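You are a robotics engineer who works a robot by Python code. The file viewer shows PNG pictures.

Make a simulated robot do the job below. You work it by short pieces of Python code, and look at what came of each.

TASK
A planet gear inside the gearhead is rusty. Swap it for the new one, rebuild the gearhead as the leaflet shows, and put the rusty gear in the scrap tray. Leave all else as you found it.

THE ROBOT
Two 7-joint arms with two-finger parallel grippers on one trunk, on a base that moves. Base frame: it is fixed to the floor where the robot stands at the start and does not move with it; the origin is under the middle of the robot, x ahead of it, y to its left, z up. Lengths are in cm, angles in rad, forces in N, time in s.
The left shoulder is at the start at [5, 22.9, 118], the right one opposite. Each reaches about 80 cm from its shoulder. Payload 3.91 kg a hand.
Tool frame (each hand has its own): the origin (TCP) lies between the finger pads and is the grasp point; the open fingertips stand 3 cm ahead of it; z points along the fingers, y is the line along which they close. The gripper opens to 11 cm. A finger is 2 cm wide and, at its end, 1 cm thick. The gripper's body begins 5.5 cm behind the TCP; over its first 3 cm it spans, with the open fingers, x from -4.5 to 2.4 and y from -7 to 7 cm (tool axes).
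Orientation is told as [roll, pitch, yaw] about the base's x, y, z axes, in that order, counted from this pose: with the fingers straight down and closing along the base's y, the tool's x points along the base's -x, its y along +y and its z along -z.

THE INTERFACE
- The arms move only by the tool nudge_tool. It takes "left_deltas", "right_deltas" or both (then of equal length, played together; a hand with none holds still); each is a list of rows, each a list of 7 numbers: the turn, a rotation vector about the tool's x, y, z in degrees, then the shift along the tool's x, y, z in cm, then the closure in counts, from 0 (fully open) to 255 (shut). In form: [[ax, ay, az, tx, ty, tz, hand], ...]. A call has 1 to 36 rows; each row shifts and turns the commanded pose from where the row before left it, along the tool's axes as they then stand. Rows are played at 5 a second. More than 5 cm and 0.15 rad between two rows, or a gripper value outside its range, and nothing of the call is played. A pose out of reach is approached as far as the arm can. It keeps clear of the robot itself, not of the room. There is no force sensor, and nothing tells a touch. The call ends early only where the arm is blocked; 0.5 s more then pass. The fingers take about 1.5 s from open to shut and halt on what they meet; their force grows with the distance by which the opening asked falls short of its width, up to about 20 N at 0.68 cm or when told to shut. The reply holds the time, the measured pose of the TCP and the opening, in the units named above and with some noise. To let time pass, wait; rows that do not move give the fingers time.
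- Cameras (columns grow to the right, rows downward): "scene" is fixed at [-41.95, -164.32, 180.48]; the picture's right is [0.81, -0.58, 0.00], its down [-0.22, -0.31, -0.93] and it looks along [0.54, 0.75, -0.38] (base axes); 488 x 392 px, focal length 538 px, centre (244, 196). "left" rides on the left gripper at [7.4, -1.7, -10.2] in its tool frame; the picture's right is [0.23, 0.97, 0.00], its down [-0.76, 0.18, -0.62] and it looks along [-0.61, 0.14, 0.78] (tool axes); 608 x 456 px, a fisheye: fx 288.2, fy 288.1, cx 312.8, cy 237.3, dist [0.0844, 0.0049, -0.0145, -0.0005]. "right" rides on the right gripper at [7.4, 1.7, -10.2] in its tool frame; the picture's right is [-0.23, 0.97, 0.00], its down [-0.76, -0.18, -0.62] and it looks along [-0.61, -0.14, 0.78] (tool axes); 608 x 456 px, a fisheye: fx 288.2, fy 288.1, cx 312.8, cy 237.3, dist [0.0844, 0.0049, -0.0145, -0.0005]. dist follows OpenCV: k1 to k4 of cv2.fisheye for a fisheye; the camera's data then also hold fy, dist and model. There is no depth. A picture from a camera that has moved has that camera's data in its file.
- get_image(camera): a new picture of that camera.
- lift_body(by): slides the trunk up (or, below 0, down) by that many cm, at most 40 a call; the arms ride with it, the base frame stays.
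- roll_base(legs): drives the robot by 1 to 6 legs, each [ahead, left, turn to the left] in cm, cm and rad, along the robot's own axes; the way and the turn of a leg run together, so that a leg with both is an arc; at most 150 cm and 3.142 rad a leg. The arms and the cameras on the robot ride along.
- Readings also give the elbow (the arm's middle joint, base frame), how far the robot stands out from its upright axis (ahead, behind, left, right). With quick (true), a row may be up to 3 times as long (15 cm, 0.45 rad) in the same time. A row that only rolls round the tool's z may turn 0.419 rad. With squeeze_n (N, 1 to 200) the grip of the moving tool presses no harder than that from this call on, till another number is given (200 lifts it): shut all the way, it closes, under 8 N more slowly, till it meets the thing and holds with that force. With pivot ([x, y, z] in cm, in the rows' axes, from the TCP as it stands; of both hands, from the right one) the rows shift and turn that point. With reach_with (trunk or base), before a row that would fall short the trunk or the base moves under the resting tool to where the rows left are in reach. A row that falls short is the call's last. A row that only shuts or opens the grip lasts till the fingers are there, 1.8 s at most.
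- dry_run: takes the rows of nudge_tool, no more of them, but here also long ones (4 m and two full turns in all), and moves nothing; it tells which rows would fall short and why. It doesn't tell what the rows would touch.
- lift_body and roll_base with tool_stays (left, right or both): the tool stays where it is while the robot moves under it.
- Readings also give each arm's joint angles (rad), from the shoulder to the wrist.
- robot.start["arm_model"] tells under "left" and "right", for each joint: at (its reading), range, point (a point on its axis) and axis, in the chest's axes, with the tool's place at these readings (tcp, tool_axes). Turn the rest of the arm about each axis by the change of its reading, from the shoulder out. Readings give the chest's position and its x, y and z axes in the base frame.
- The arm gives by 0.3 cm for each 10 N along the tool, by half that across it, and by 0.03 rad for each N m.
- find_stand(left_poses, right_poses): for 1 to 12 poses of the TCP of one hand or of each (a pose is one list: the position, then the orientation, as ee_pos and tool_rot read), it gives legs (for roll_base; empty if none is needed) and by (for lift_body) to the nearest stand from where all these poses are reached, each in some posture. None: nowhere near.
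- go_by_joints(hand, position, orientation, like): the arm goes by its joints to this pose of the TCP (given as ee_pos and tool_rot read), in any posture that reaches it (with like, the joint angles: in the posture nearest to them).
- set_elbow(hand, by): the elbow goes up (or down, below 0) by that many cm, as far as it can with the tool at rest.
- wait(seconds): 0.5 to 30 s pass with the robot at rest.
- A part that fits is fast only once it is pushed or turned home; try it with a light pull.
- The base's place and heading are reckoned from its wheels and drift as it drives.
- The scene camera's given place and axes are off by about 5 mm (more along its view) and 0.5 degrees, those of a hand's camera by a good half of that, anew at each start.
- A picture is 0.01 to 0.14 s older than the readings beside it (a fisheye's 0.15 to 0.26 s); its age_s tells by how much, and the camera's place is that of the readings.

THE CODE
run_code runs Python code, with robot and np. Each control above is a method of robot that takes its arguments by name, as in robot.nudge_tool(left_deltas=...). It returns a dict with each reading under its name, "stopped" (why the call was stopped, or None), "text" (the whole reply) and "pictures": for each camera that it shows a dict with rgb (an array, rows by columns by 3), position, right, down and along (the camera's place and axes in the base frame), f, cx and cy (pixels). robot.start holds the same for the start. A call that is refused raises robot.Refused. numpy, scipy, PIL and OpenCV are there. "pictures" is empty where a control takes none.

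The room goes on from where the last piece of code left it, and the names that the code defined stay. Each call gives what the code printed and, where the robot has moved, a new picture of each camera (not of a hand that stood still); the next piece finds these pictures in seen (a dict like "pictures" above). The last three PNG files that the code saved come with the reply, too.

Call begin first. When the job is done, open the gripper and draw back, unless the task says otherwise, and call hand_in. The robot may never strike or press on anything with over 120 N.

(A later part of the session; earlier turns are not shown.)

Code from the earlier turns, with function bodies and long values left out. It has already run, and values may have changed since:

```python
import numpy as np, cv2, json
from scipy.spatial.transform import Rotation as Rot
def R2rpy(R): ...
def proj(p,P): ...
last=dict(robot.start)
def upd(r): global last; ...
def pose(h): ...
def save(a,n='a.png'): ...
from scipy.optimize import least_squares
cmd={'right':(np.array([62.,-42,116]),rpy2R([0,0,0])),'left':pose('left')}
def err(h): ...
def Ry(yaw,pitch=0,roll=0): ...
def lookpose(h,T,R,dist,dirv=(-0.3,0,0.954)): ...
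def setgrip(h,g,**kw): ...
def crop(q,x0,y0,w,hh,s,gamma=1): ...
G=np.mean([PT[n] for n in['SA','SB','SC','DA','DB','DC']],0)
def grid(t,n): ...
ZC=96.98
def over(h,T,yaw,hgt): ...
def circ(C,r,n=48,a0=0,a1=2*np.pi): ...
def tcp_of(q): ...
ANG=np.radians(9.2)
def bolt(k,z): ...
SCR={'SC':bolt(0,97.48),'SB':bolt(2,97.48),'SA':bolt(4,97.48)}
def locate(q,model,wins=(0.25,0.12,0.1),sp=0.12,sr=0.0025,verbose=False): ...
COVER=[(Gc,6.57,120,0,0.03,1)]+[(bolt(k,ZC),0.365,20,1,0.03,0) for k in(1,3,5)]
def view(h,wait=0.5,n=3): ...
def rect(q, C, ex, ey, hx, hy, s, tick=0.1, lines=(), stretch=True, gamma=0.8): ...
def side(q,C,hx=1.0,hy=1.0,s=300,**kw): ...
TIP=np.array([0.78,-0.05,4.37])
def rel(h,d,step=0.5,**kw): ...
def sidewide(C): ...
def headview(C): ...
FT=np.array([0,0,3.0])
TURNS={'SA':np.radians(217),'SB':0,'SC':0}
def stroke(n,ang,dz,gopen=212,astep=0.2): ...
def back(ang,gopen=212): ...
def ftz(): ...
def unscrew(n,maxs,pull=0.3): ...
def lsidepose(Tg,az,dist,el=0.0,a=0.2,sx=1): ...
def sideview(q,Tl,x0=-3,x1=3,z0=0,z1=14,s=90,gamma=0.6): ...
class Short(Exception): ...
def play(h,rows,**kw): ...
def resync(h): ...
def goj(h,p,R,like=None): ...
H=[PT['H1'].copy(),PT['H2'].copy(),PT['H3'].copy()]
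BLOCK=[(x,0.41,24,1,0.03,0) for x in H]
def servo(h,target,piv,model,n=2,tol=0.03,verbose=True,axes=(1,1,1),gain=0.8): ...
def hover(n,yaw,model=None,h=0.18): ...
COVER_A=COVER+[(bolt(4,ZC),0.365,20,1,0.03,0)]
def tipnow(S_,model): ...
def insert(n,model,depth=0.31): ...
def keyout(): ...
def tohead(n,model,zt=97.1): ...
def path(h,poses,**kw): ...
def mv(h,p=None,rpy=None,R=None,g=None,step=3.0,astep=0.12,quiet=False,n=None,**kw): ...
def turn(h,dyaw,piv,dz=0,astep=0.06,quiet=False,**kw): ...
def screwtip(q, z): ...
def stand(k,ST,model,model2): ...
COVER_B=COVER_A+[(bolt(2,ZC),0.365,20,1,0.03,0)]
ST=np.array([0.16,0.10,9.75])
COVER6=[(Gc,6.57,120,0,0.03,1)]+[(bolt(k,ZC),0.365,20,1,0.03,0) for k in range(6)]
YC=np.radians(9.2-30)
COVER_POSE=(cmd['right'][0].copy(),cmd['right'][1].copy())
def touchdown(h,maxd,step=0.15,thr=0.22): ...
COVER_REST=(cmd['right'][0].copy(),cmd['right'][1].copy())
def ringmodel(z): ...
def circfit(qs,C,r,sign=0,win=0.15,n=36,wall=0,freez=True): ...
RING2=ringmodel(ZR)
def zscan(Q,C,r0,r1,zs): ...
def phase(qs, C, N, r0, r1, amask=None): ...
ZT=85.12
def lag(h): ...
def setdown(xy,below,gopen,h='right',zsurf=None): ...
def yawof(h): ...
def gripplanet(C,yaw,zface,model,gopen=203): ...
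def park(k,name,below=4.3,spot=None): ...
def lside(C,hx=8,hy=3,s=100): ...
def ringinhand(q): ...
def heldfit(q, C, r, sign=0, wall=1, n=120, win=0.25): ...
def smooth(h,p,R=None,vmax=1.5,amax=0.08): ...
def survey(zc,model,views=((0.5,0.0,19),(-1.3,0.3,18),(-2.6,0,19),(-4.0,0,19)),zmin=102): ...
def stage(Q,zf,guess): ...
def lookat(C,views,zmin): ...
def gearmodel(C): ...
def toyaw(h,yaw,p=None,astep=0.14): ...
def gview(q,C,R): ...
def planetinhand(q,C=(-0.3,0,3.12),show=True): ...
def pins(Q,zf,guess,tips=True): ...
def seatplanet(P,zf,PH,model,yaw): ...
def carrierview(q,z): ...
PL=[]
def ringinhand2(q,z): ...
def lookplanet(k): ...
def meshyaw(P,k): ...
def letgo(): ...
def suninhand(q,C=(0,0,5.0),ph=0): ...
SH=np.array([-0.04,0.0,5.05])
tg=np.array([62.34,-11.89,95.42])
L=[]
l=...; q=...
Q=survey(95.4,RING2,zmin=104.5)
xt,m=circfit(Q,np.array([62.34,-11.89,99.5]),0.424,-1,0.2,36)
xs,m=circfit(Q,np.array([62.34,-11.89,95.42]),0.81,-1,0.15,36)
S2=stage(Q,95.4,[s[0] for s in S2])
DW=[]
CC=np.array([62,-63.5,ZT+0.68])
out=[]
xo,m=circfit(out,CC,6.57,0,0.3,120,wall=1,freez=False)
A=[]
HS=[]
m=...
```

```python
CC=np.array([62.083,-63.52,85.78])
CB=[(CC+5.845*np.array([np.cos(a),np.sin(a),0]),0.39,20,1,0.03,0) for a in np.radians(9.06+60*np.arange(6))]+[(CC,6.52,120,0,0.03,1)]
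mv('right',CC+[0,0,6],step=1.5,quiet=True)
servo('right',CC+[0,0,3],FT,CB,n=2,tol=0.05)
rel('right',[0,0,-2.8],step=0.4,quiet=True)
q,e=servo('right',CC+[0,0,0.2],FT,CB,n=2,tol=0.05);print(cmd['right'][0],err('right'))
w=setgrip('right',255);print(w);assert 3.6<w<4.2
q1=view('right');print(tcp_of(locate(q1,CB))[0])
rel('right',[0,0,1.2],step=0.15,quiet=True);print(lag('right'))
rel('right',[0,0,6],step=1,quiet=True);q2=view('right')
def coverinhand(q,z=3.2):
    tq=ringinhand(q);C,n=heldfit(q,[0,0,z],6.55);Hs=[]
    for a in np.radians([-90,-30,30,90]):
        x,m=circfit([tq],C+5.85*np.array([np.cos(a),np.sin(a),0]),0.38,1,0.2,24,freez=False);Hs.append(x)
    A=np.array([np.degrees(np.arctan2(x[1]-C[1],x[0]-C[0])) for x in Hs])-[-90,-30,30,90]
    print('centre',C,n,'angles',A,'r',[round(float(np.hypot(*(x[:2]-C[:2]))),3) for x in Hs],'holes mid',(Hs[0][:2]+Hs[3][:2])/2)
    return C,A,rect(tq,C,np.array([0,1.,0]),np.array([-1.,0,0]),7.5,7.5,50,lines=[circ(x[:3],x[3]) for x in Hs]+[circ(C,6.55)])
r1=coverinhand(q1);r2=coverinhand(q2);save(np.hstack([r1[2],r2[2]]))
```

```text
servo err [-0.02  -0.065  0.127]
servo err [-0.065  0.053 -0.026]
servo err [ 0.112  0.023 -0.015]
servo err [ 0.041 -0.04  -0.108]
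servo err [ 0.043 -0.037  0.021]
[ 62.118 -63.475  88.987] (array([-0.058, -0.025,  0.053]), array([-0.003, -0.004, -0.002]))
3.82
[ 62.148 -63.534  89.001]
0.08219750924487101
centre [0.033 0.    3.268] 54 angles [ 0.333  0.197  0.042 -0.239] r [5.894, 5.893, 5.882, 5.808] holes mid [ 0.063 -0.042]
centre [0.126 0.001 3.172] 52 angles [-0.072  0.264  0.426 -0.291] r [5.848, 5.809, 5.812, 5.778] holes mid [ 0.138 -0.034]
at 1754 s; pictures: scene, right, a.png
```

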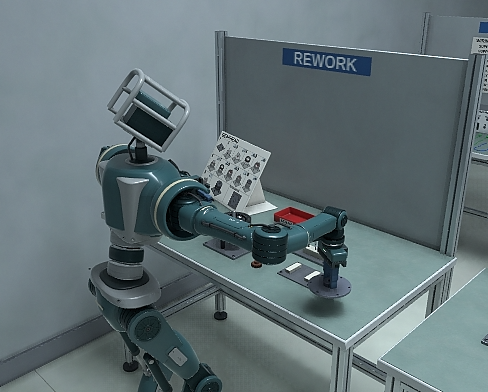

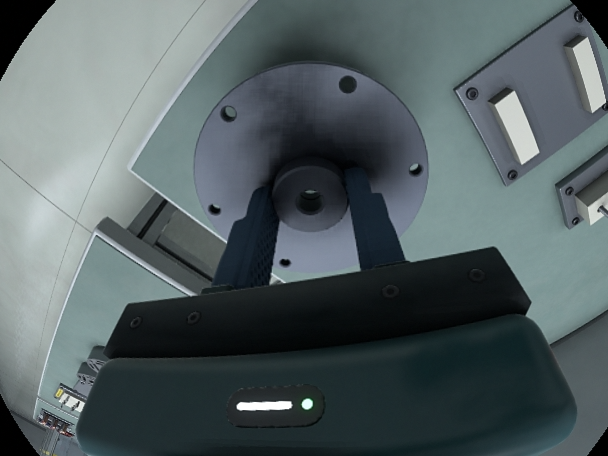

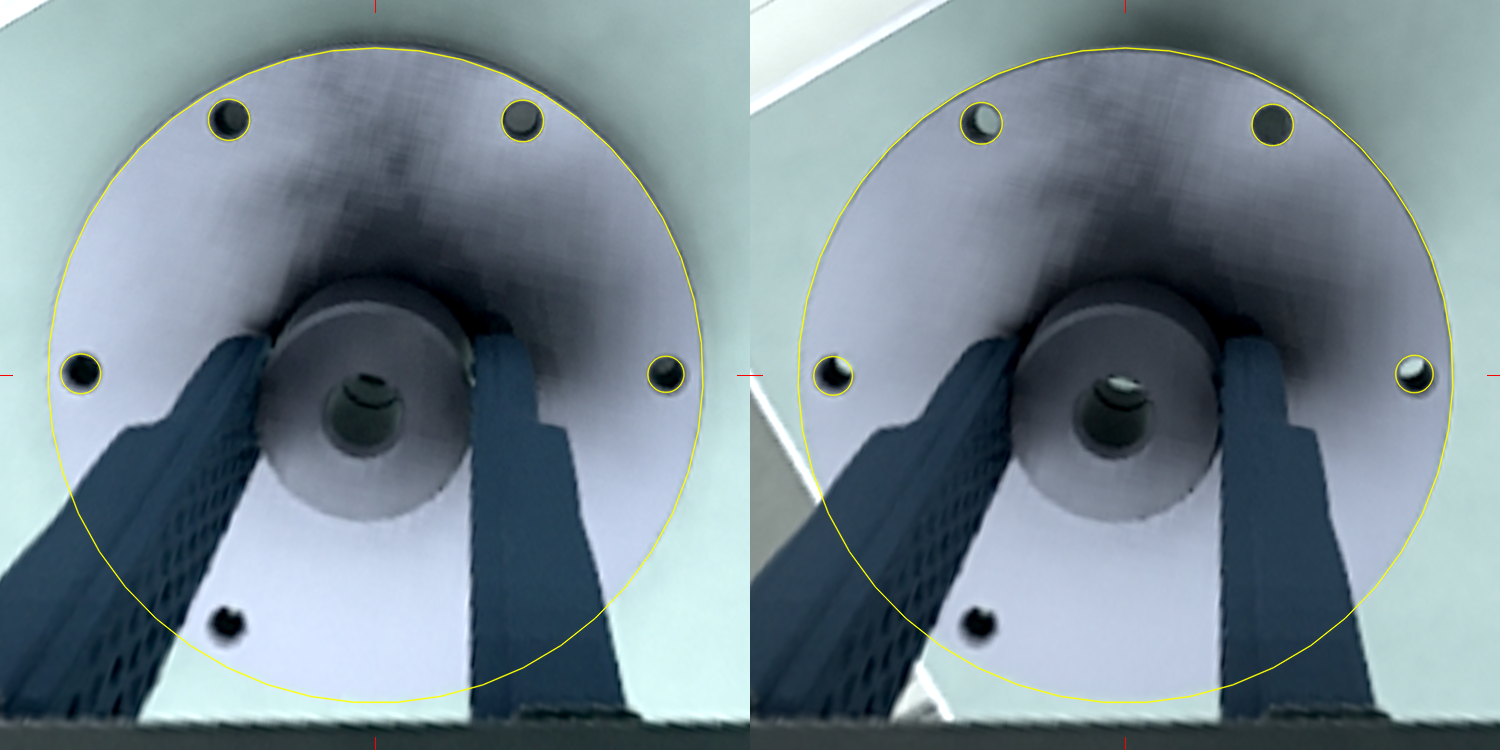

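```python
def coverfit(q,tilt=False):
    tq=ringinhand(q);an=np.radians([-150,-90,-30,30,90]);x=np.array([0.09,-0.02,3.22,0,0,0]);
    UV=[]
    for a in an:
        c,m=circfit([tq],x[:3]+5.85*np.array([np.cos(a),np.sin(a),0]),0.39,1,0.2,24,freez=False);UV.append(proj(tq,c[None,:3])[0])
    UV=np.array(UV)
    def f(y):
        Rr=Rot.from_rotvec(y[3:]).as_matrix();P=y[:3]+(5.85*np.c_[np.cos(an),np.sin(an),0*an])@Rr.T
        return np.r_[(proj(tq,P)-UV).ravel(),y[3:5]/(0.02 if tilt else 1e-4)*0.3]
    s=least_squares(f,x);print('cover in hand',s.x[:3],np.degrees(s.x[3:]),'res',np.abs(s.fun[:10]).max().round(2));return s.x
for q in(q1,q2): coverfit(q);coverfit(q,True)
print(PL)
mv('right',[62,-55,108],step=2,quiet=True)
mv('right',[62.3,-11.9,108],step=2,quiet=True)
q3=view('right');coverfit(q3);coverfit(q3,True)
print(tcp_of(q3)[0],tcp_of(locate(q3,PL,verbose=True))[0])
save(lside(np.array([G[0],G[1],100]),8,7,55))
```

```text
cover in hand [ 0.07  -0.012  3.278] [0.    0.    0.102] res 0.5
cover in hand [ 0.072 -0.004  3.278] [0.535 0.635 0.219] res 0.42
cover in hand [ 0.074 -0.011  3.294] [0.    0.    0.106] res 0.68
cover in hand [0.073 0.002 3.306] [1.048 0.649 0.32 ] res 0.39
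[(array([ 56.111, -20.472,  86.145]), np.float64(0.5219421689063309), 24, 1, 0.03, 0), (array([53.697, -5.667, 86.035]), np.float64(0.5111942834522336), 24, 1, 0.03, 0), (array([68.519, -3.234, 86.039]), np.float64(0.5166429532107295), 24, 1, 0.03, 0), (array([ 70.95 , -18.054,  86.151]), np.float64(0.5324855475373284), 24, 1, 0.03, 0)]
cover in hand [ 0.08  -0.014  3.269] [ 0.001 -0.     0.17 ] res 1.1
cover in hand [ 0.073 -0.002  3.295] [1.214 0.269 0.406] res 0.39
locate [ 0.028  0.016 -0.042] [ 0.093 -0.276 -0.836] [5, 13, 5, 10] med 0.38
[ 62.37  -11.878 107.911] [ 62.399 -11.863 107.869]
at 1761 s; pictures: scene, right, a.png
```

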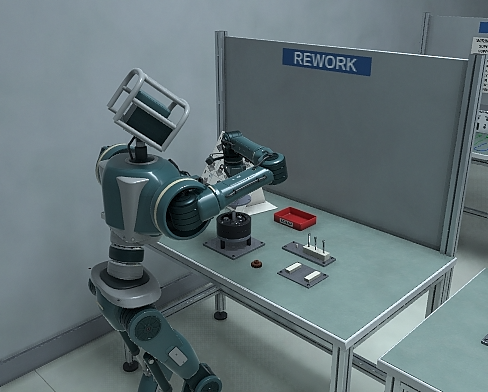

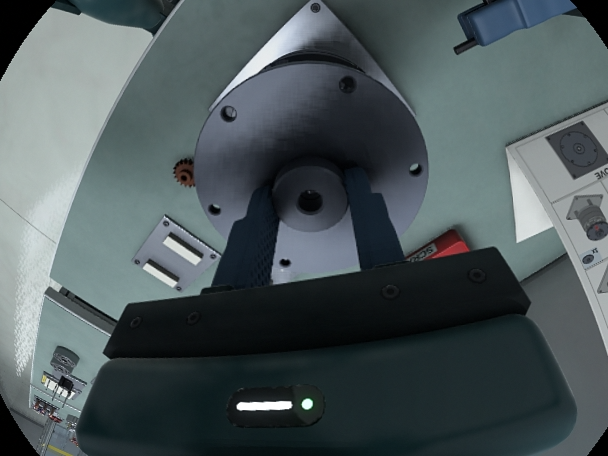

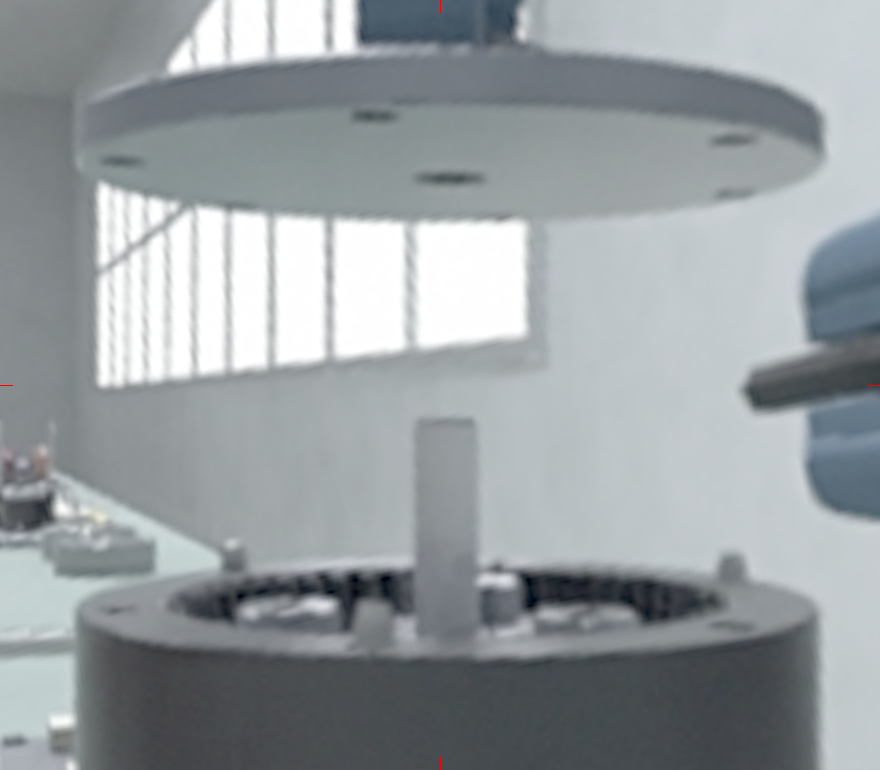

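```python
CH=np.array([0.075,-0.01,3.28]);R=Ry(YC+np.radians(0.15))
PL1=[PL[1]]
tg=np.array([62.35,-11.92,99.44+0.68+0.35])
mv('right',tg-R@CH,R=R,step=0.8,quiet=True)
q,e=servo('right',tg,CH,PL1,n=3,tol=0.04)
save(lside(np.array([G[0],G[1],98.5]),7.5,3,120));save(crop(q,260,150,100,90,8,0.5),'b.png')
```

```text
servo err [ 0.073 -0.028 -0.074]
servo err [0.008 0.016 0.01 ]
at 1764 s; pictures: scene, right, a.png, b.png
```

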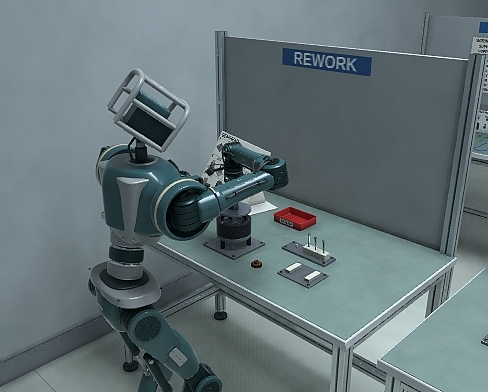

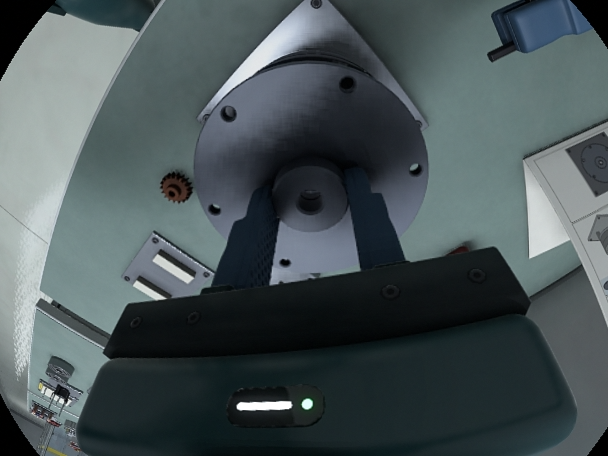

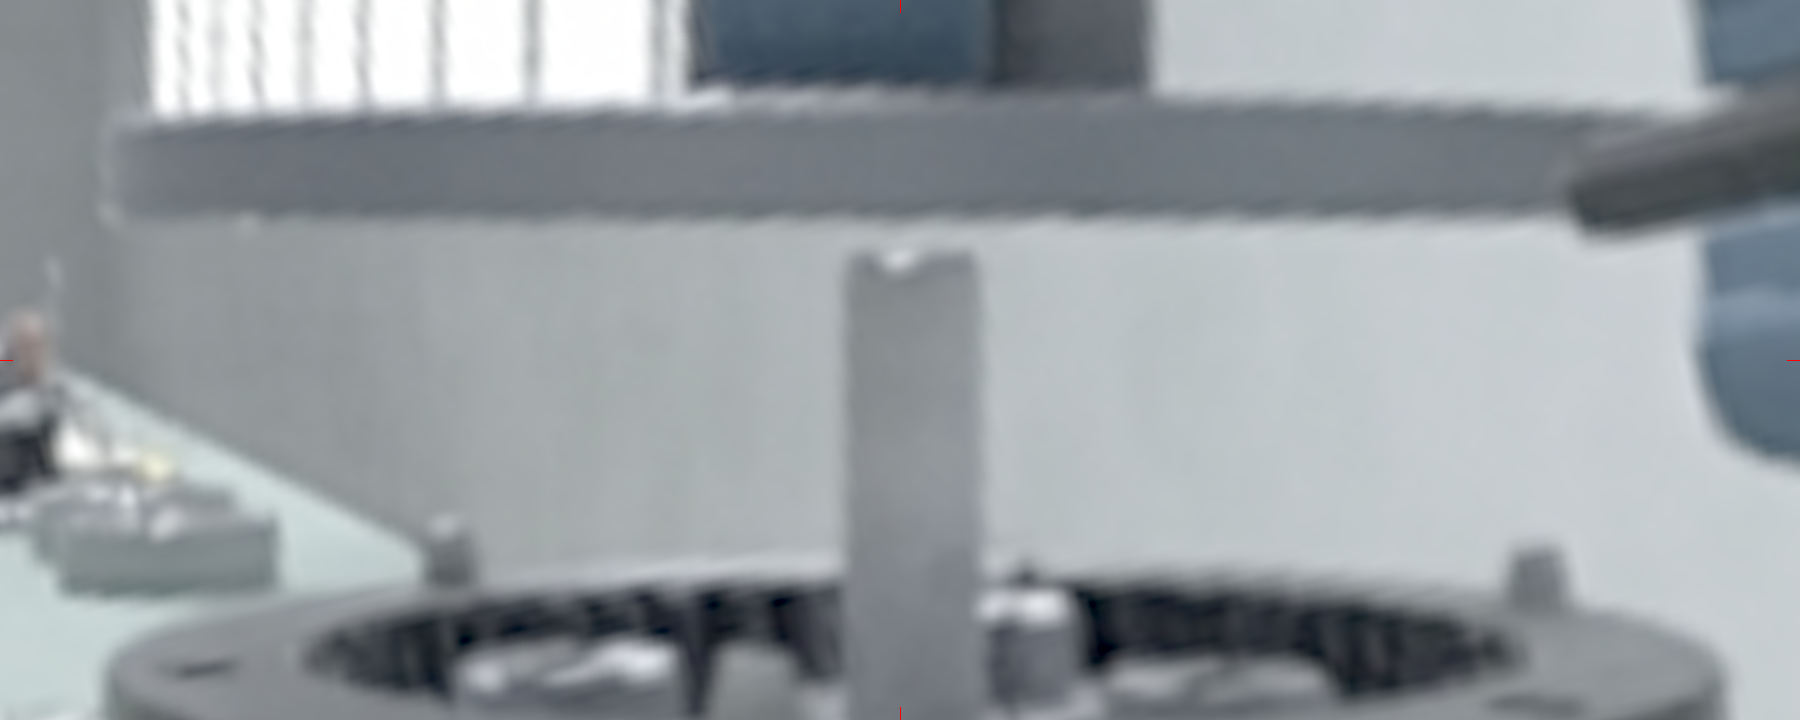

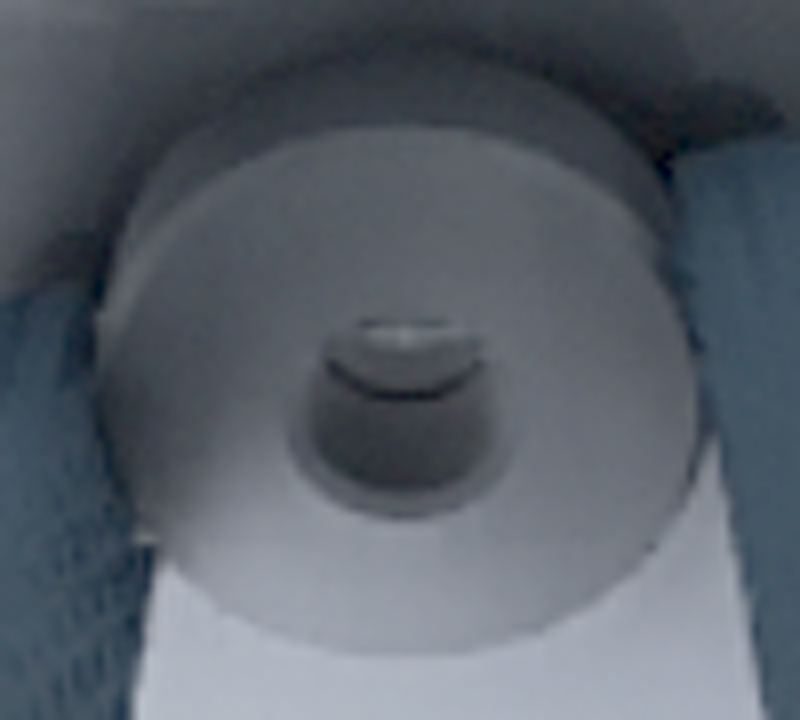

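```python
tl=[]
for zb in (99.3,98.9,98.2,97.25):
    rel('right',[0,0,zb+0.68-tg[2]],step=0.1,quiet=True);tg[2]=zb+0.68
    if zb<98.5: tg[:2]=[62.34,-11.885]
    q,e=servo('right',tg,CH,PL1,n=0,verbose=False);l=lag('right');print(zb,e,l)
    if l>0.2: break
    rel('right',-0.6*e,quiet=True)
q,e=servo('right',tg,CH,PL1,n=2,tol=0.04)
coverfit(q,True)
save(lside(np.array([G[0],G[1],97.5]),7.5,3,120));save(crop(q,180,40,270,210,4,0.6),'b.png')
```

```text
99.3 [0.063 0.034 0.029] -0.0752616338809986
98.9 [-0.032  0.072  0.001] -0.08026491982995054
Traceback (most recent call last):
  File "code129", line 5, in <module>
    q,e=servo('right',tg,CH,PL1,n=0,verbose=False);l=lag('right');print(zb,e,l)
        ~~~~~^^^^^^^^^^^^^^^^^^^^^^^^^^^^^^^^^^^^^
  File "code54", line 6, in servo
    q=locate(view(h,n=2),model);p,R=tcp_of(q);e=(p+R@piv-target)*axes
  File "code38", line 23, in locate
    s=least_squares(f,d,x_scale=[.1]*3+[.003]*3);d=s.x
  File "code38", line 21, in f
    e=np.concatenate(out);e=np.sign(e)*np.sqrt(np.log1p(e**2))*0.5
ValueError: need at least one array to concatenate
at 1771 s; pictures: scene, right
```

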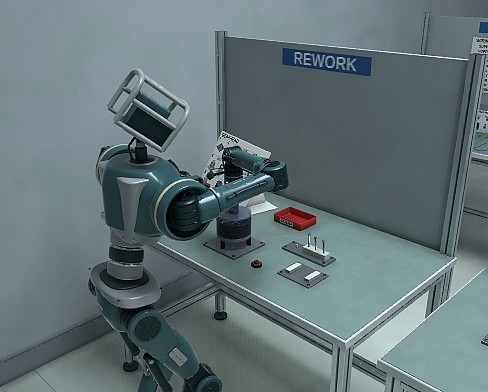

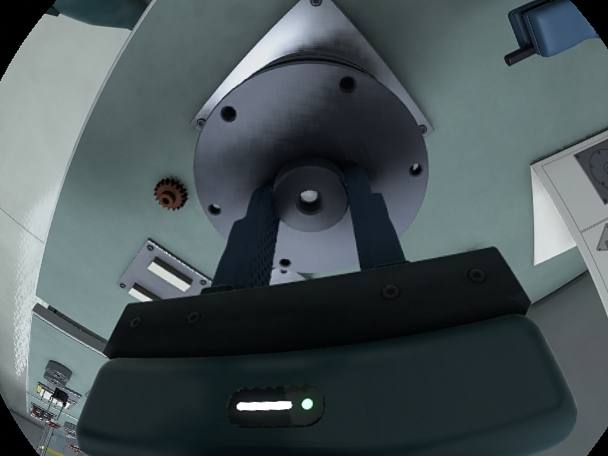

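```python
PL2=[PL[0],PL[2]]
print(tg,lag('right'))
rel('right',[0,0,97.25+0.68-tg[2]],step=0.1,quiet=True);tg[2]=97.25+0.68
q,e=servo('right',tg,CH,PL2,n=2,tol=0.04);print(lag('right'))
coverfit(q,True)
save(lside(np.array([G[0],G[1],97.5]),7.5,3,120));save(crop(q,180,40,270,210,4,0.6),'b.png')
```

```text
[ 62.34  -11.885  98.88 ] -0.02026571695957813
servo err [ 0.026 -0.036 -0.079]
servo err [ 0.05  -0.026 -0.014]
servo err [ 0.041 -0.027 -0.011]
-0.16026658464746646
cover in hand [ 0.066 -0.025  3.245] [0.226 0.099 0.503] res 0.25
at 1776 s; pictures: scene, right, a.png, b.png
```

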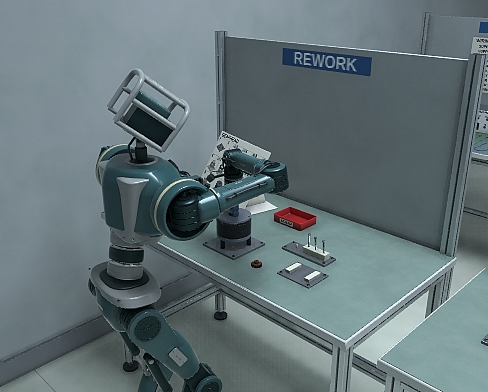

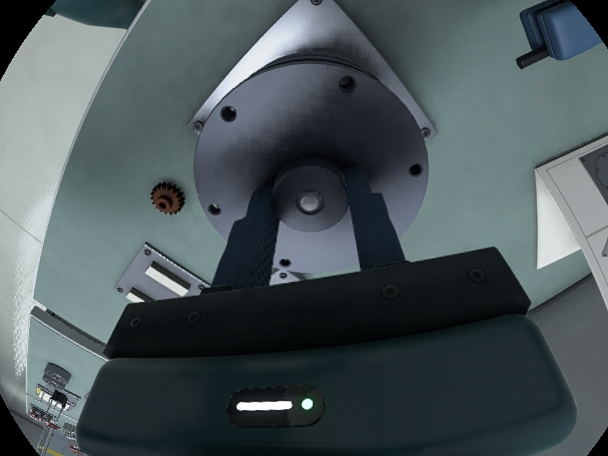

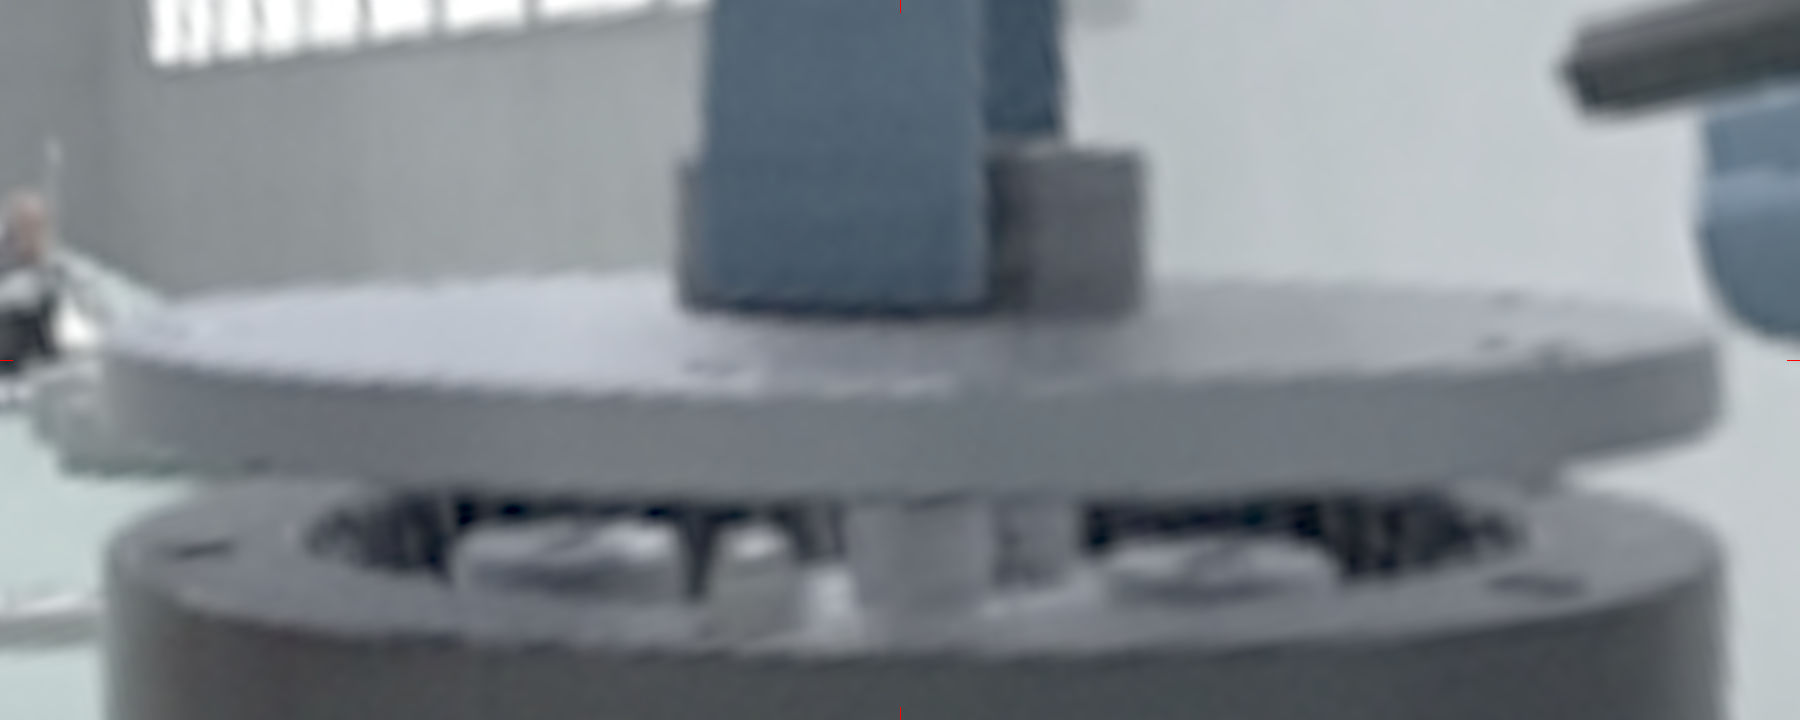

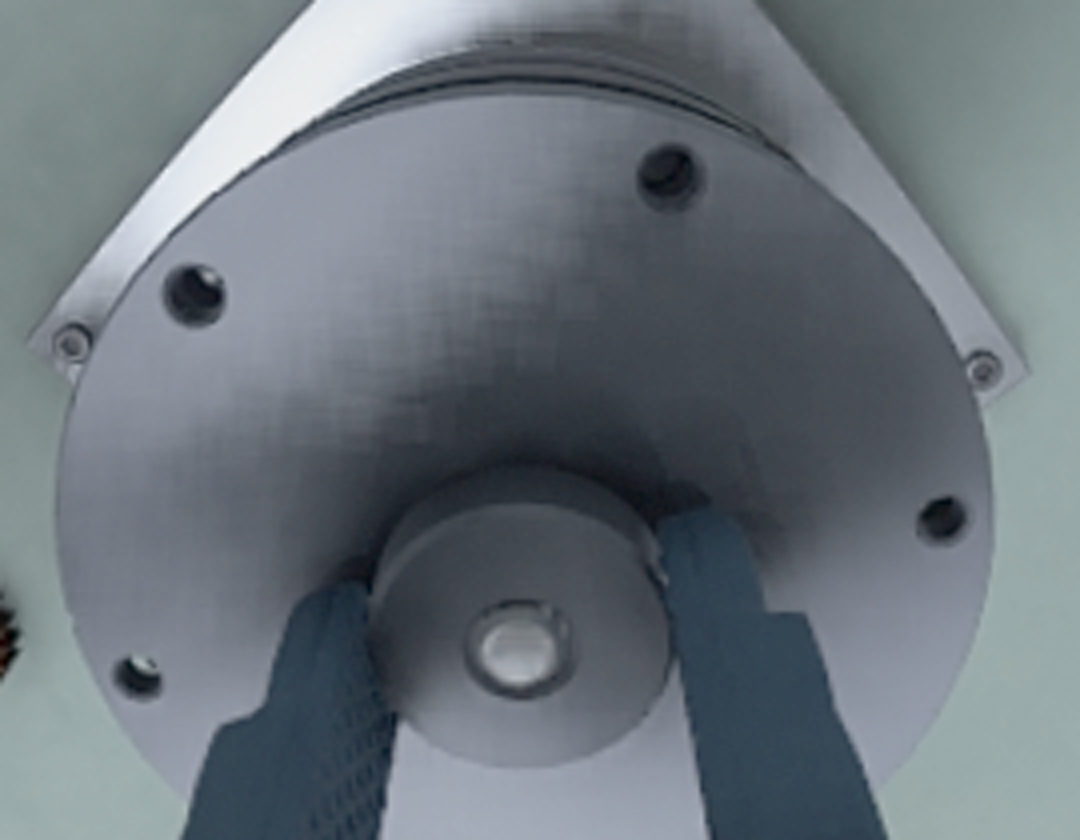

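```python
L=[]
for i in range(12):
    rel('right',[0,0,-0.13],step=0.065,quiet=True);upd(robot.wait(seconds=0.5));l=lag('right');L.append((round(float(cmd['right'][0][2]),2),round(float(l),2),round(float(cmd['right'][0][2]+l-3.26),2)))
    if l>0.12: break
print(L)
q=view('right');coverfit(q,True)
save(lside(np.array([G[0],G[1],97.0]),7.5,3,120))
```

```text
[(101.19, -0.02, 97.92), (101.06, -0.0, 97.8), (100.93, -0.13, 97.55), (100.8, -0.06, 97.49), (100.67, 0.11, 97.52), (100.54, -0.01, 97.28), (100.41, -0.05, 97.1), (100.28, 0.03, 97.06), (100.15, 0.16, 97.06)]
cover in hand [ 0.079 -0.035  3.287] [0.224 0.359 0.367] res 0.59
at 1787 s; pictures: scene, right, a.png
```

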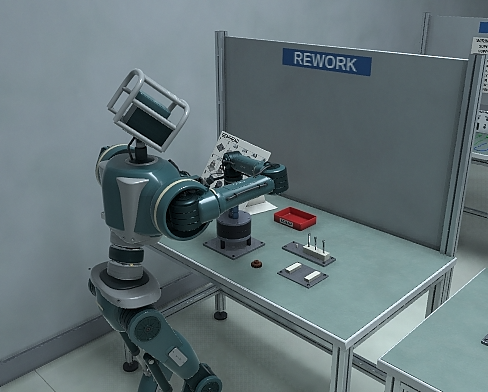

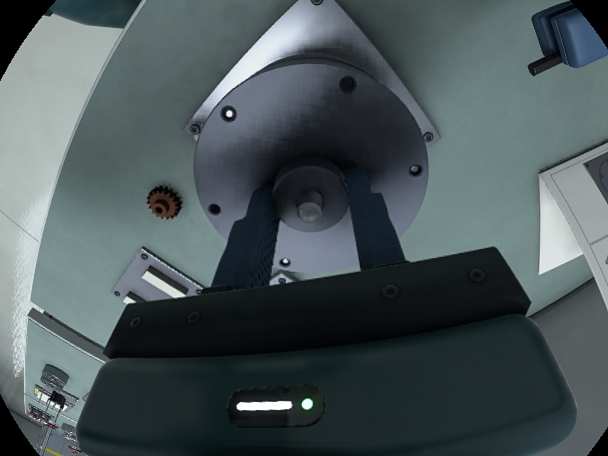

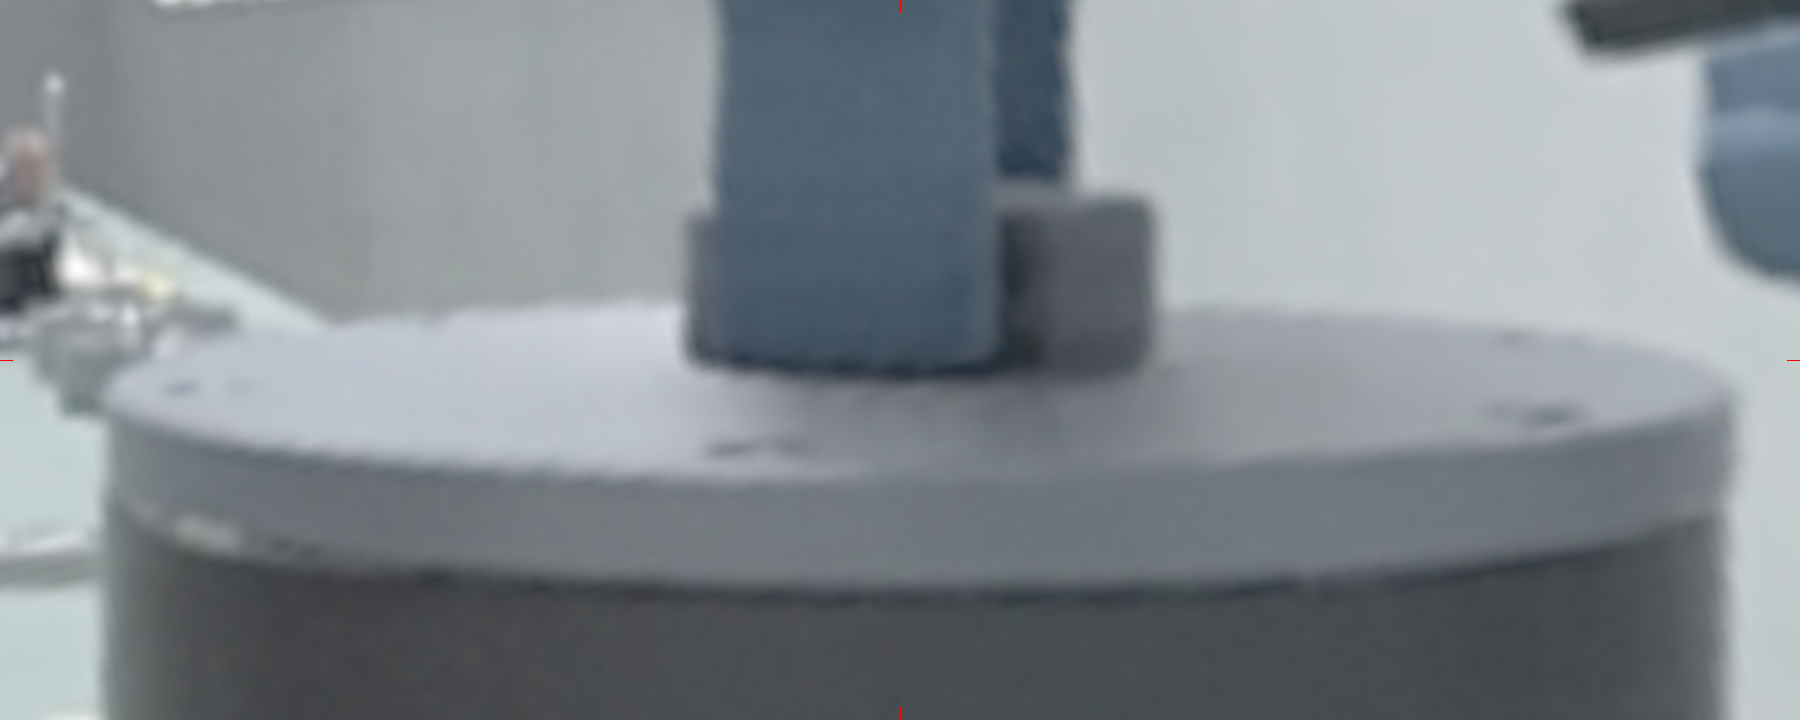

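```python
rel('right',[0,0,0.1],quiet=True)
setgrip('right',130);rel('right',[0,0,4.5],step=0.5,quiet=True)
s1=lside(np.array([G[0],G[1],96.5]),7.5,2.2,120)
print(SCR)
tl=[];HQ={}
for k,yaw in((0,0.16),(4,-1.934),(2,-4.028)):
    T=bolt(k,ZC);p,R=over('right',T,yaw+np.pi if False else yaw,17.5)
    toyaw('right',yaw,p);q=locate(view('right'),COVER6);HQ[k]=q
    tl.append(rect(q,T,np.array([0,-1.,0]),np.array([-1.,0,0]),1,1,250,lines=[circ(T,0.365)]))
save(s1);save(np.hstack(tl),'b.png')
```

```text
{'SC': array([ 68.133, -10.93 ,  97.58 ]), 'SB': array([58.645, -7.326, 97.58 ]), 'SA': array([ 60.267, -17.345,  97.58 ])}
at 1801 s; pictures: scene, right, a.png, b.png
```

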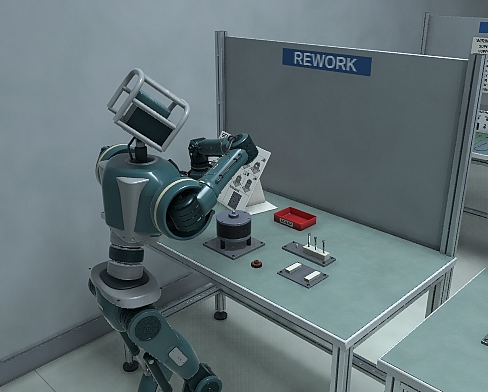

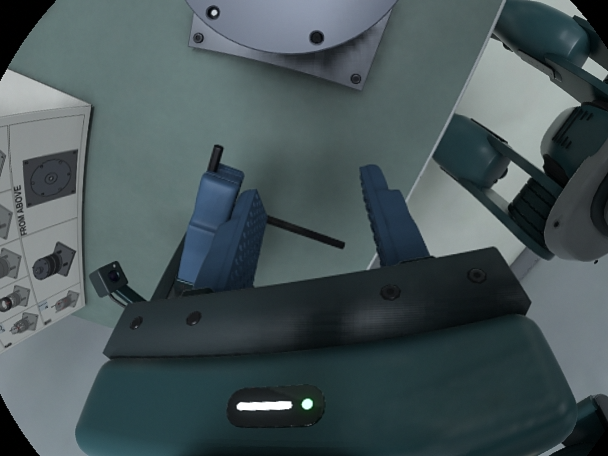

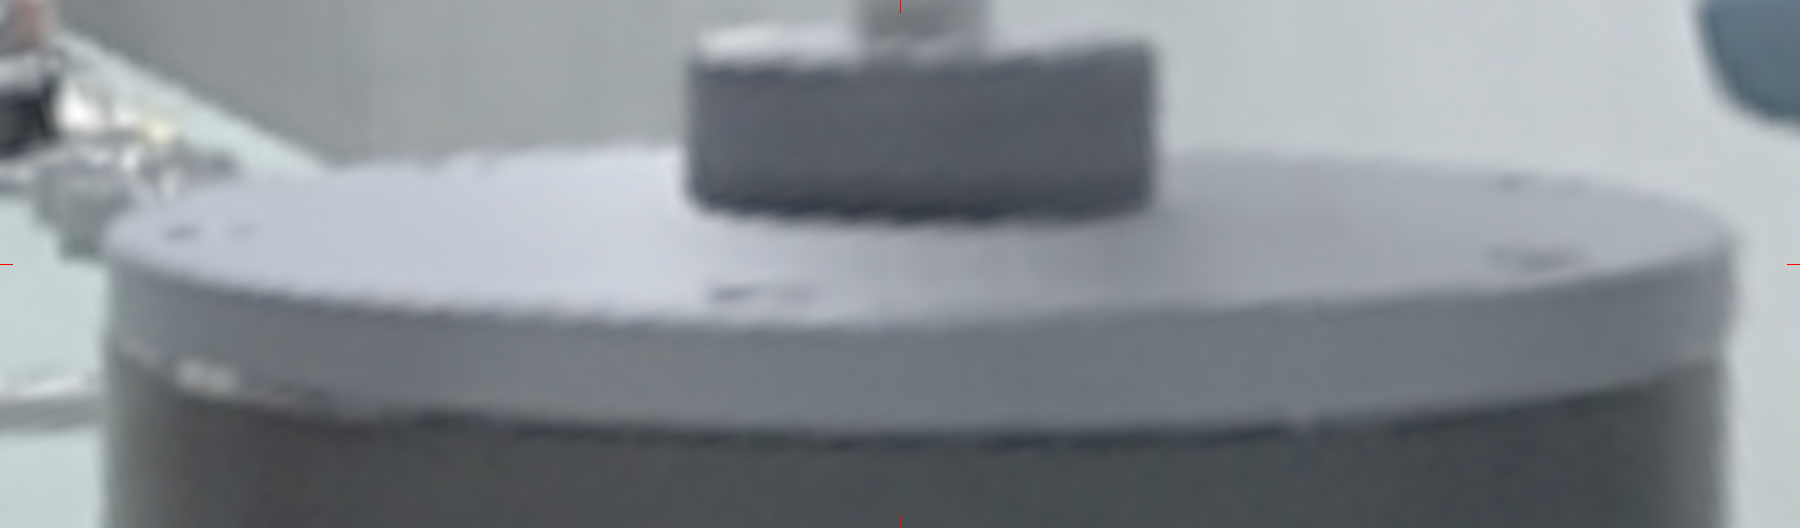

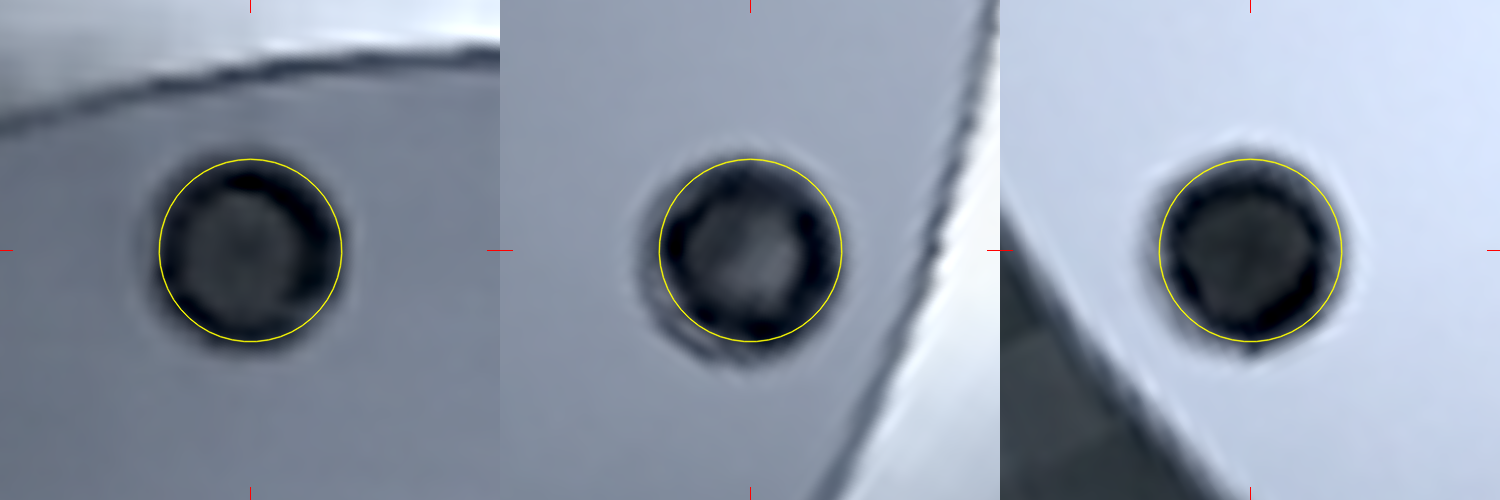

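```python
print(pose('right')[0],err('right'));print(pose('left'),err('left'),last['left_gripper_width'])
p,R=cmd['right']
for s in(-1,1): print('right fingertip',p+R@np.array([0,s*3.2,3]))
p,R=cmd['left'];print('left tip',p+R@np.array([0,0,3]),'key tip',p+R@TIP,'key end',p+R@np.array([-8.5,0,1.3]))
rel('right',[0,0,8],step=1.5,quiet=True)
q=view('left');save(crop(q,230,120,160,140,6,0.6))
print(H,TURNS,ST)
```

```text
[ 55.62  -0.32 103.66] (array([ 0.233, -0.074, -0.094]), array([-0.003, -0.003, -0.002]))
(array([ 60.19,   4.04, 100.19]), array([[ 0.999, -0.018,  0.028],
       [ 0.027, -0.076, -0.997],
       [ 0.02 ,  0.997, -0.076]])) (array([ 0.227, -0.07 ,  0.057]), array([-0.002, -0.004,  0.002])) 0.45
right fingertip [ 57.866   1.777 100.754]
right fingertip [ 52.908  -2.269 100.755]
left tip [60.041  1.12  99.898] key tip [60.857 -0.222 99.753] key end [51.5    2.603 99.897]
[array([ 80.157, -34.33 ,  88.3  ]), array([ 80.78 , -37.799,  88.3  ]), array([ 81.344, -41.271,  88.3  ])] {'SA': np.float64(36.187364476827696), 'SB': 34.86, 'SC': 34.86} [0.16 0.1  9.75]
at 1803 s; pictures: scene, right, a.png
```

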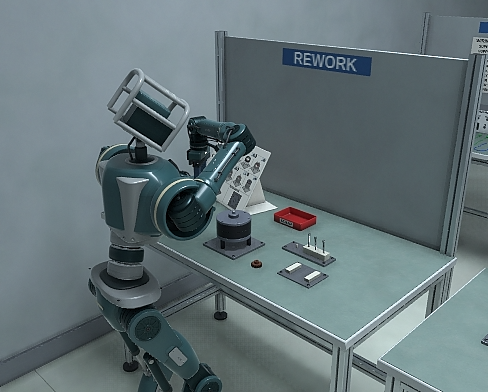

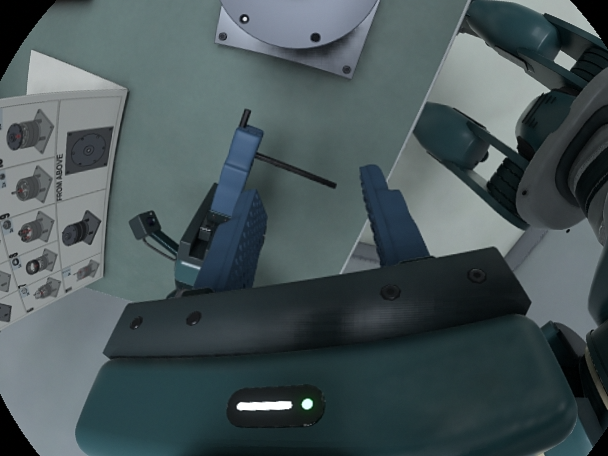

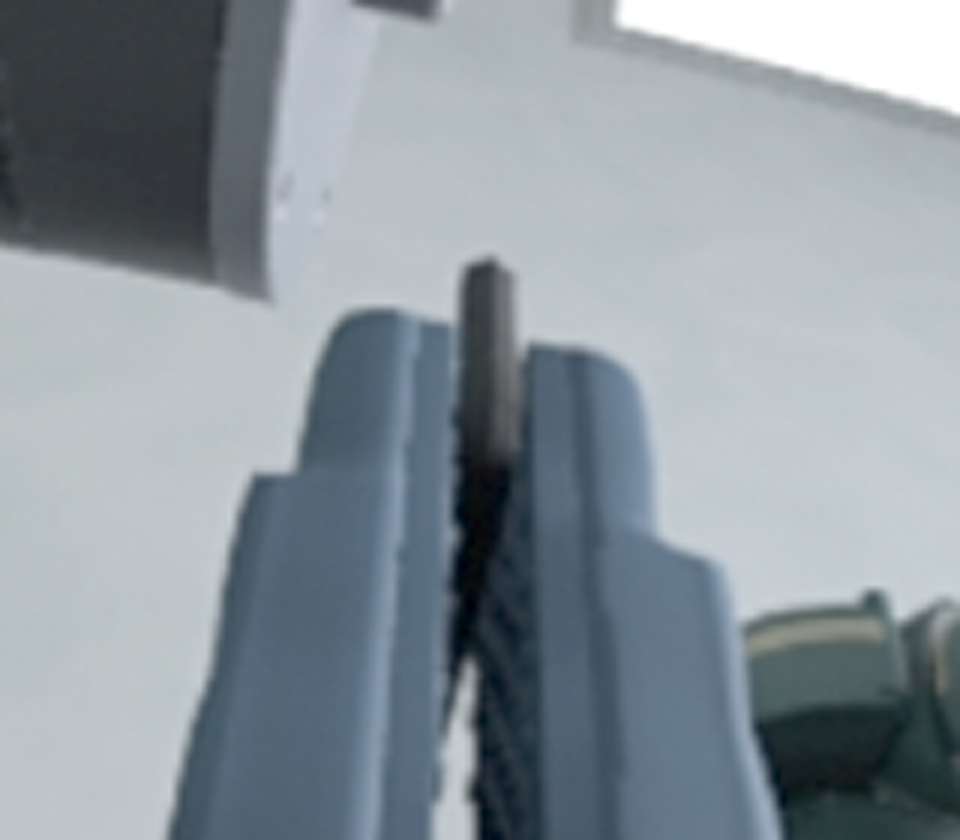

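```python
rel('left',[0,3,0],step=1,quiet=True)
setgrip('right',205)
toyaw('right',-1.41,[62,-15,112])
mv('right',[76,-36,108],step=2.5,quiet=True)
print(BLOCK)
T0=np.array([80.78,-37.8,93.0]);Qs=[]
for yaw,pit,dist in((-1.41,0,19),(0.16,0,19),(0.16,-0.3,17),(-0.7,0.25,18)):
    R=Ry(yaw,pit);p=lookpose('right',T0,R,dist);p[2]=max(p[2],99.5);print(p)
    mv('right',p,R=R,astep=0.14,quiet=True);Qs.append(view('right'))
save(grid([rect(q,np.array([80.78,-37.8,93.5]),np.array([0,-1.,0]),np.array([-1.,0,0]),6,2.5,80,lines=[circ([h[0],h[1],93.5],0.5) for h in H]+[circ(h,0.41) for h in H]) for q in Qs],2))
```

```text
[(array([ 80.157, -34.33 ,  88.3  ]), 0.41, 24, 1, 0.03, 0), (array([ 80.78 , -37.799,  88.3  ]), 0.41, 24, 1, 0.03, 0), (array([ 81.344, -41.271,  88.3  ]), 0.41, 24, 1, 0.03, 0)]
[ 79.148 -39.929 100.4  ]
[ 82.908 -39.434 100.4  ]
[ 81.79  -39.614  99.5  ]
[ 82.328 -41.656  99.5  ]
at 1821 s; pictures: scene, right, left, a.png
```

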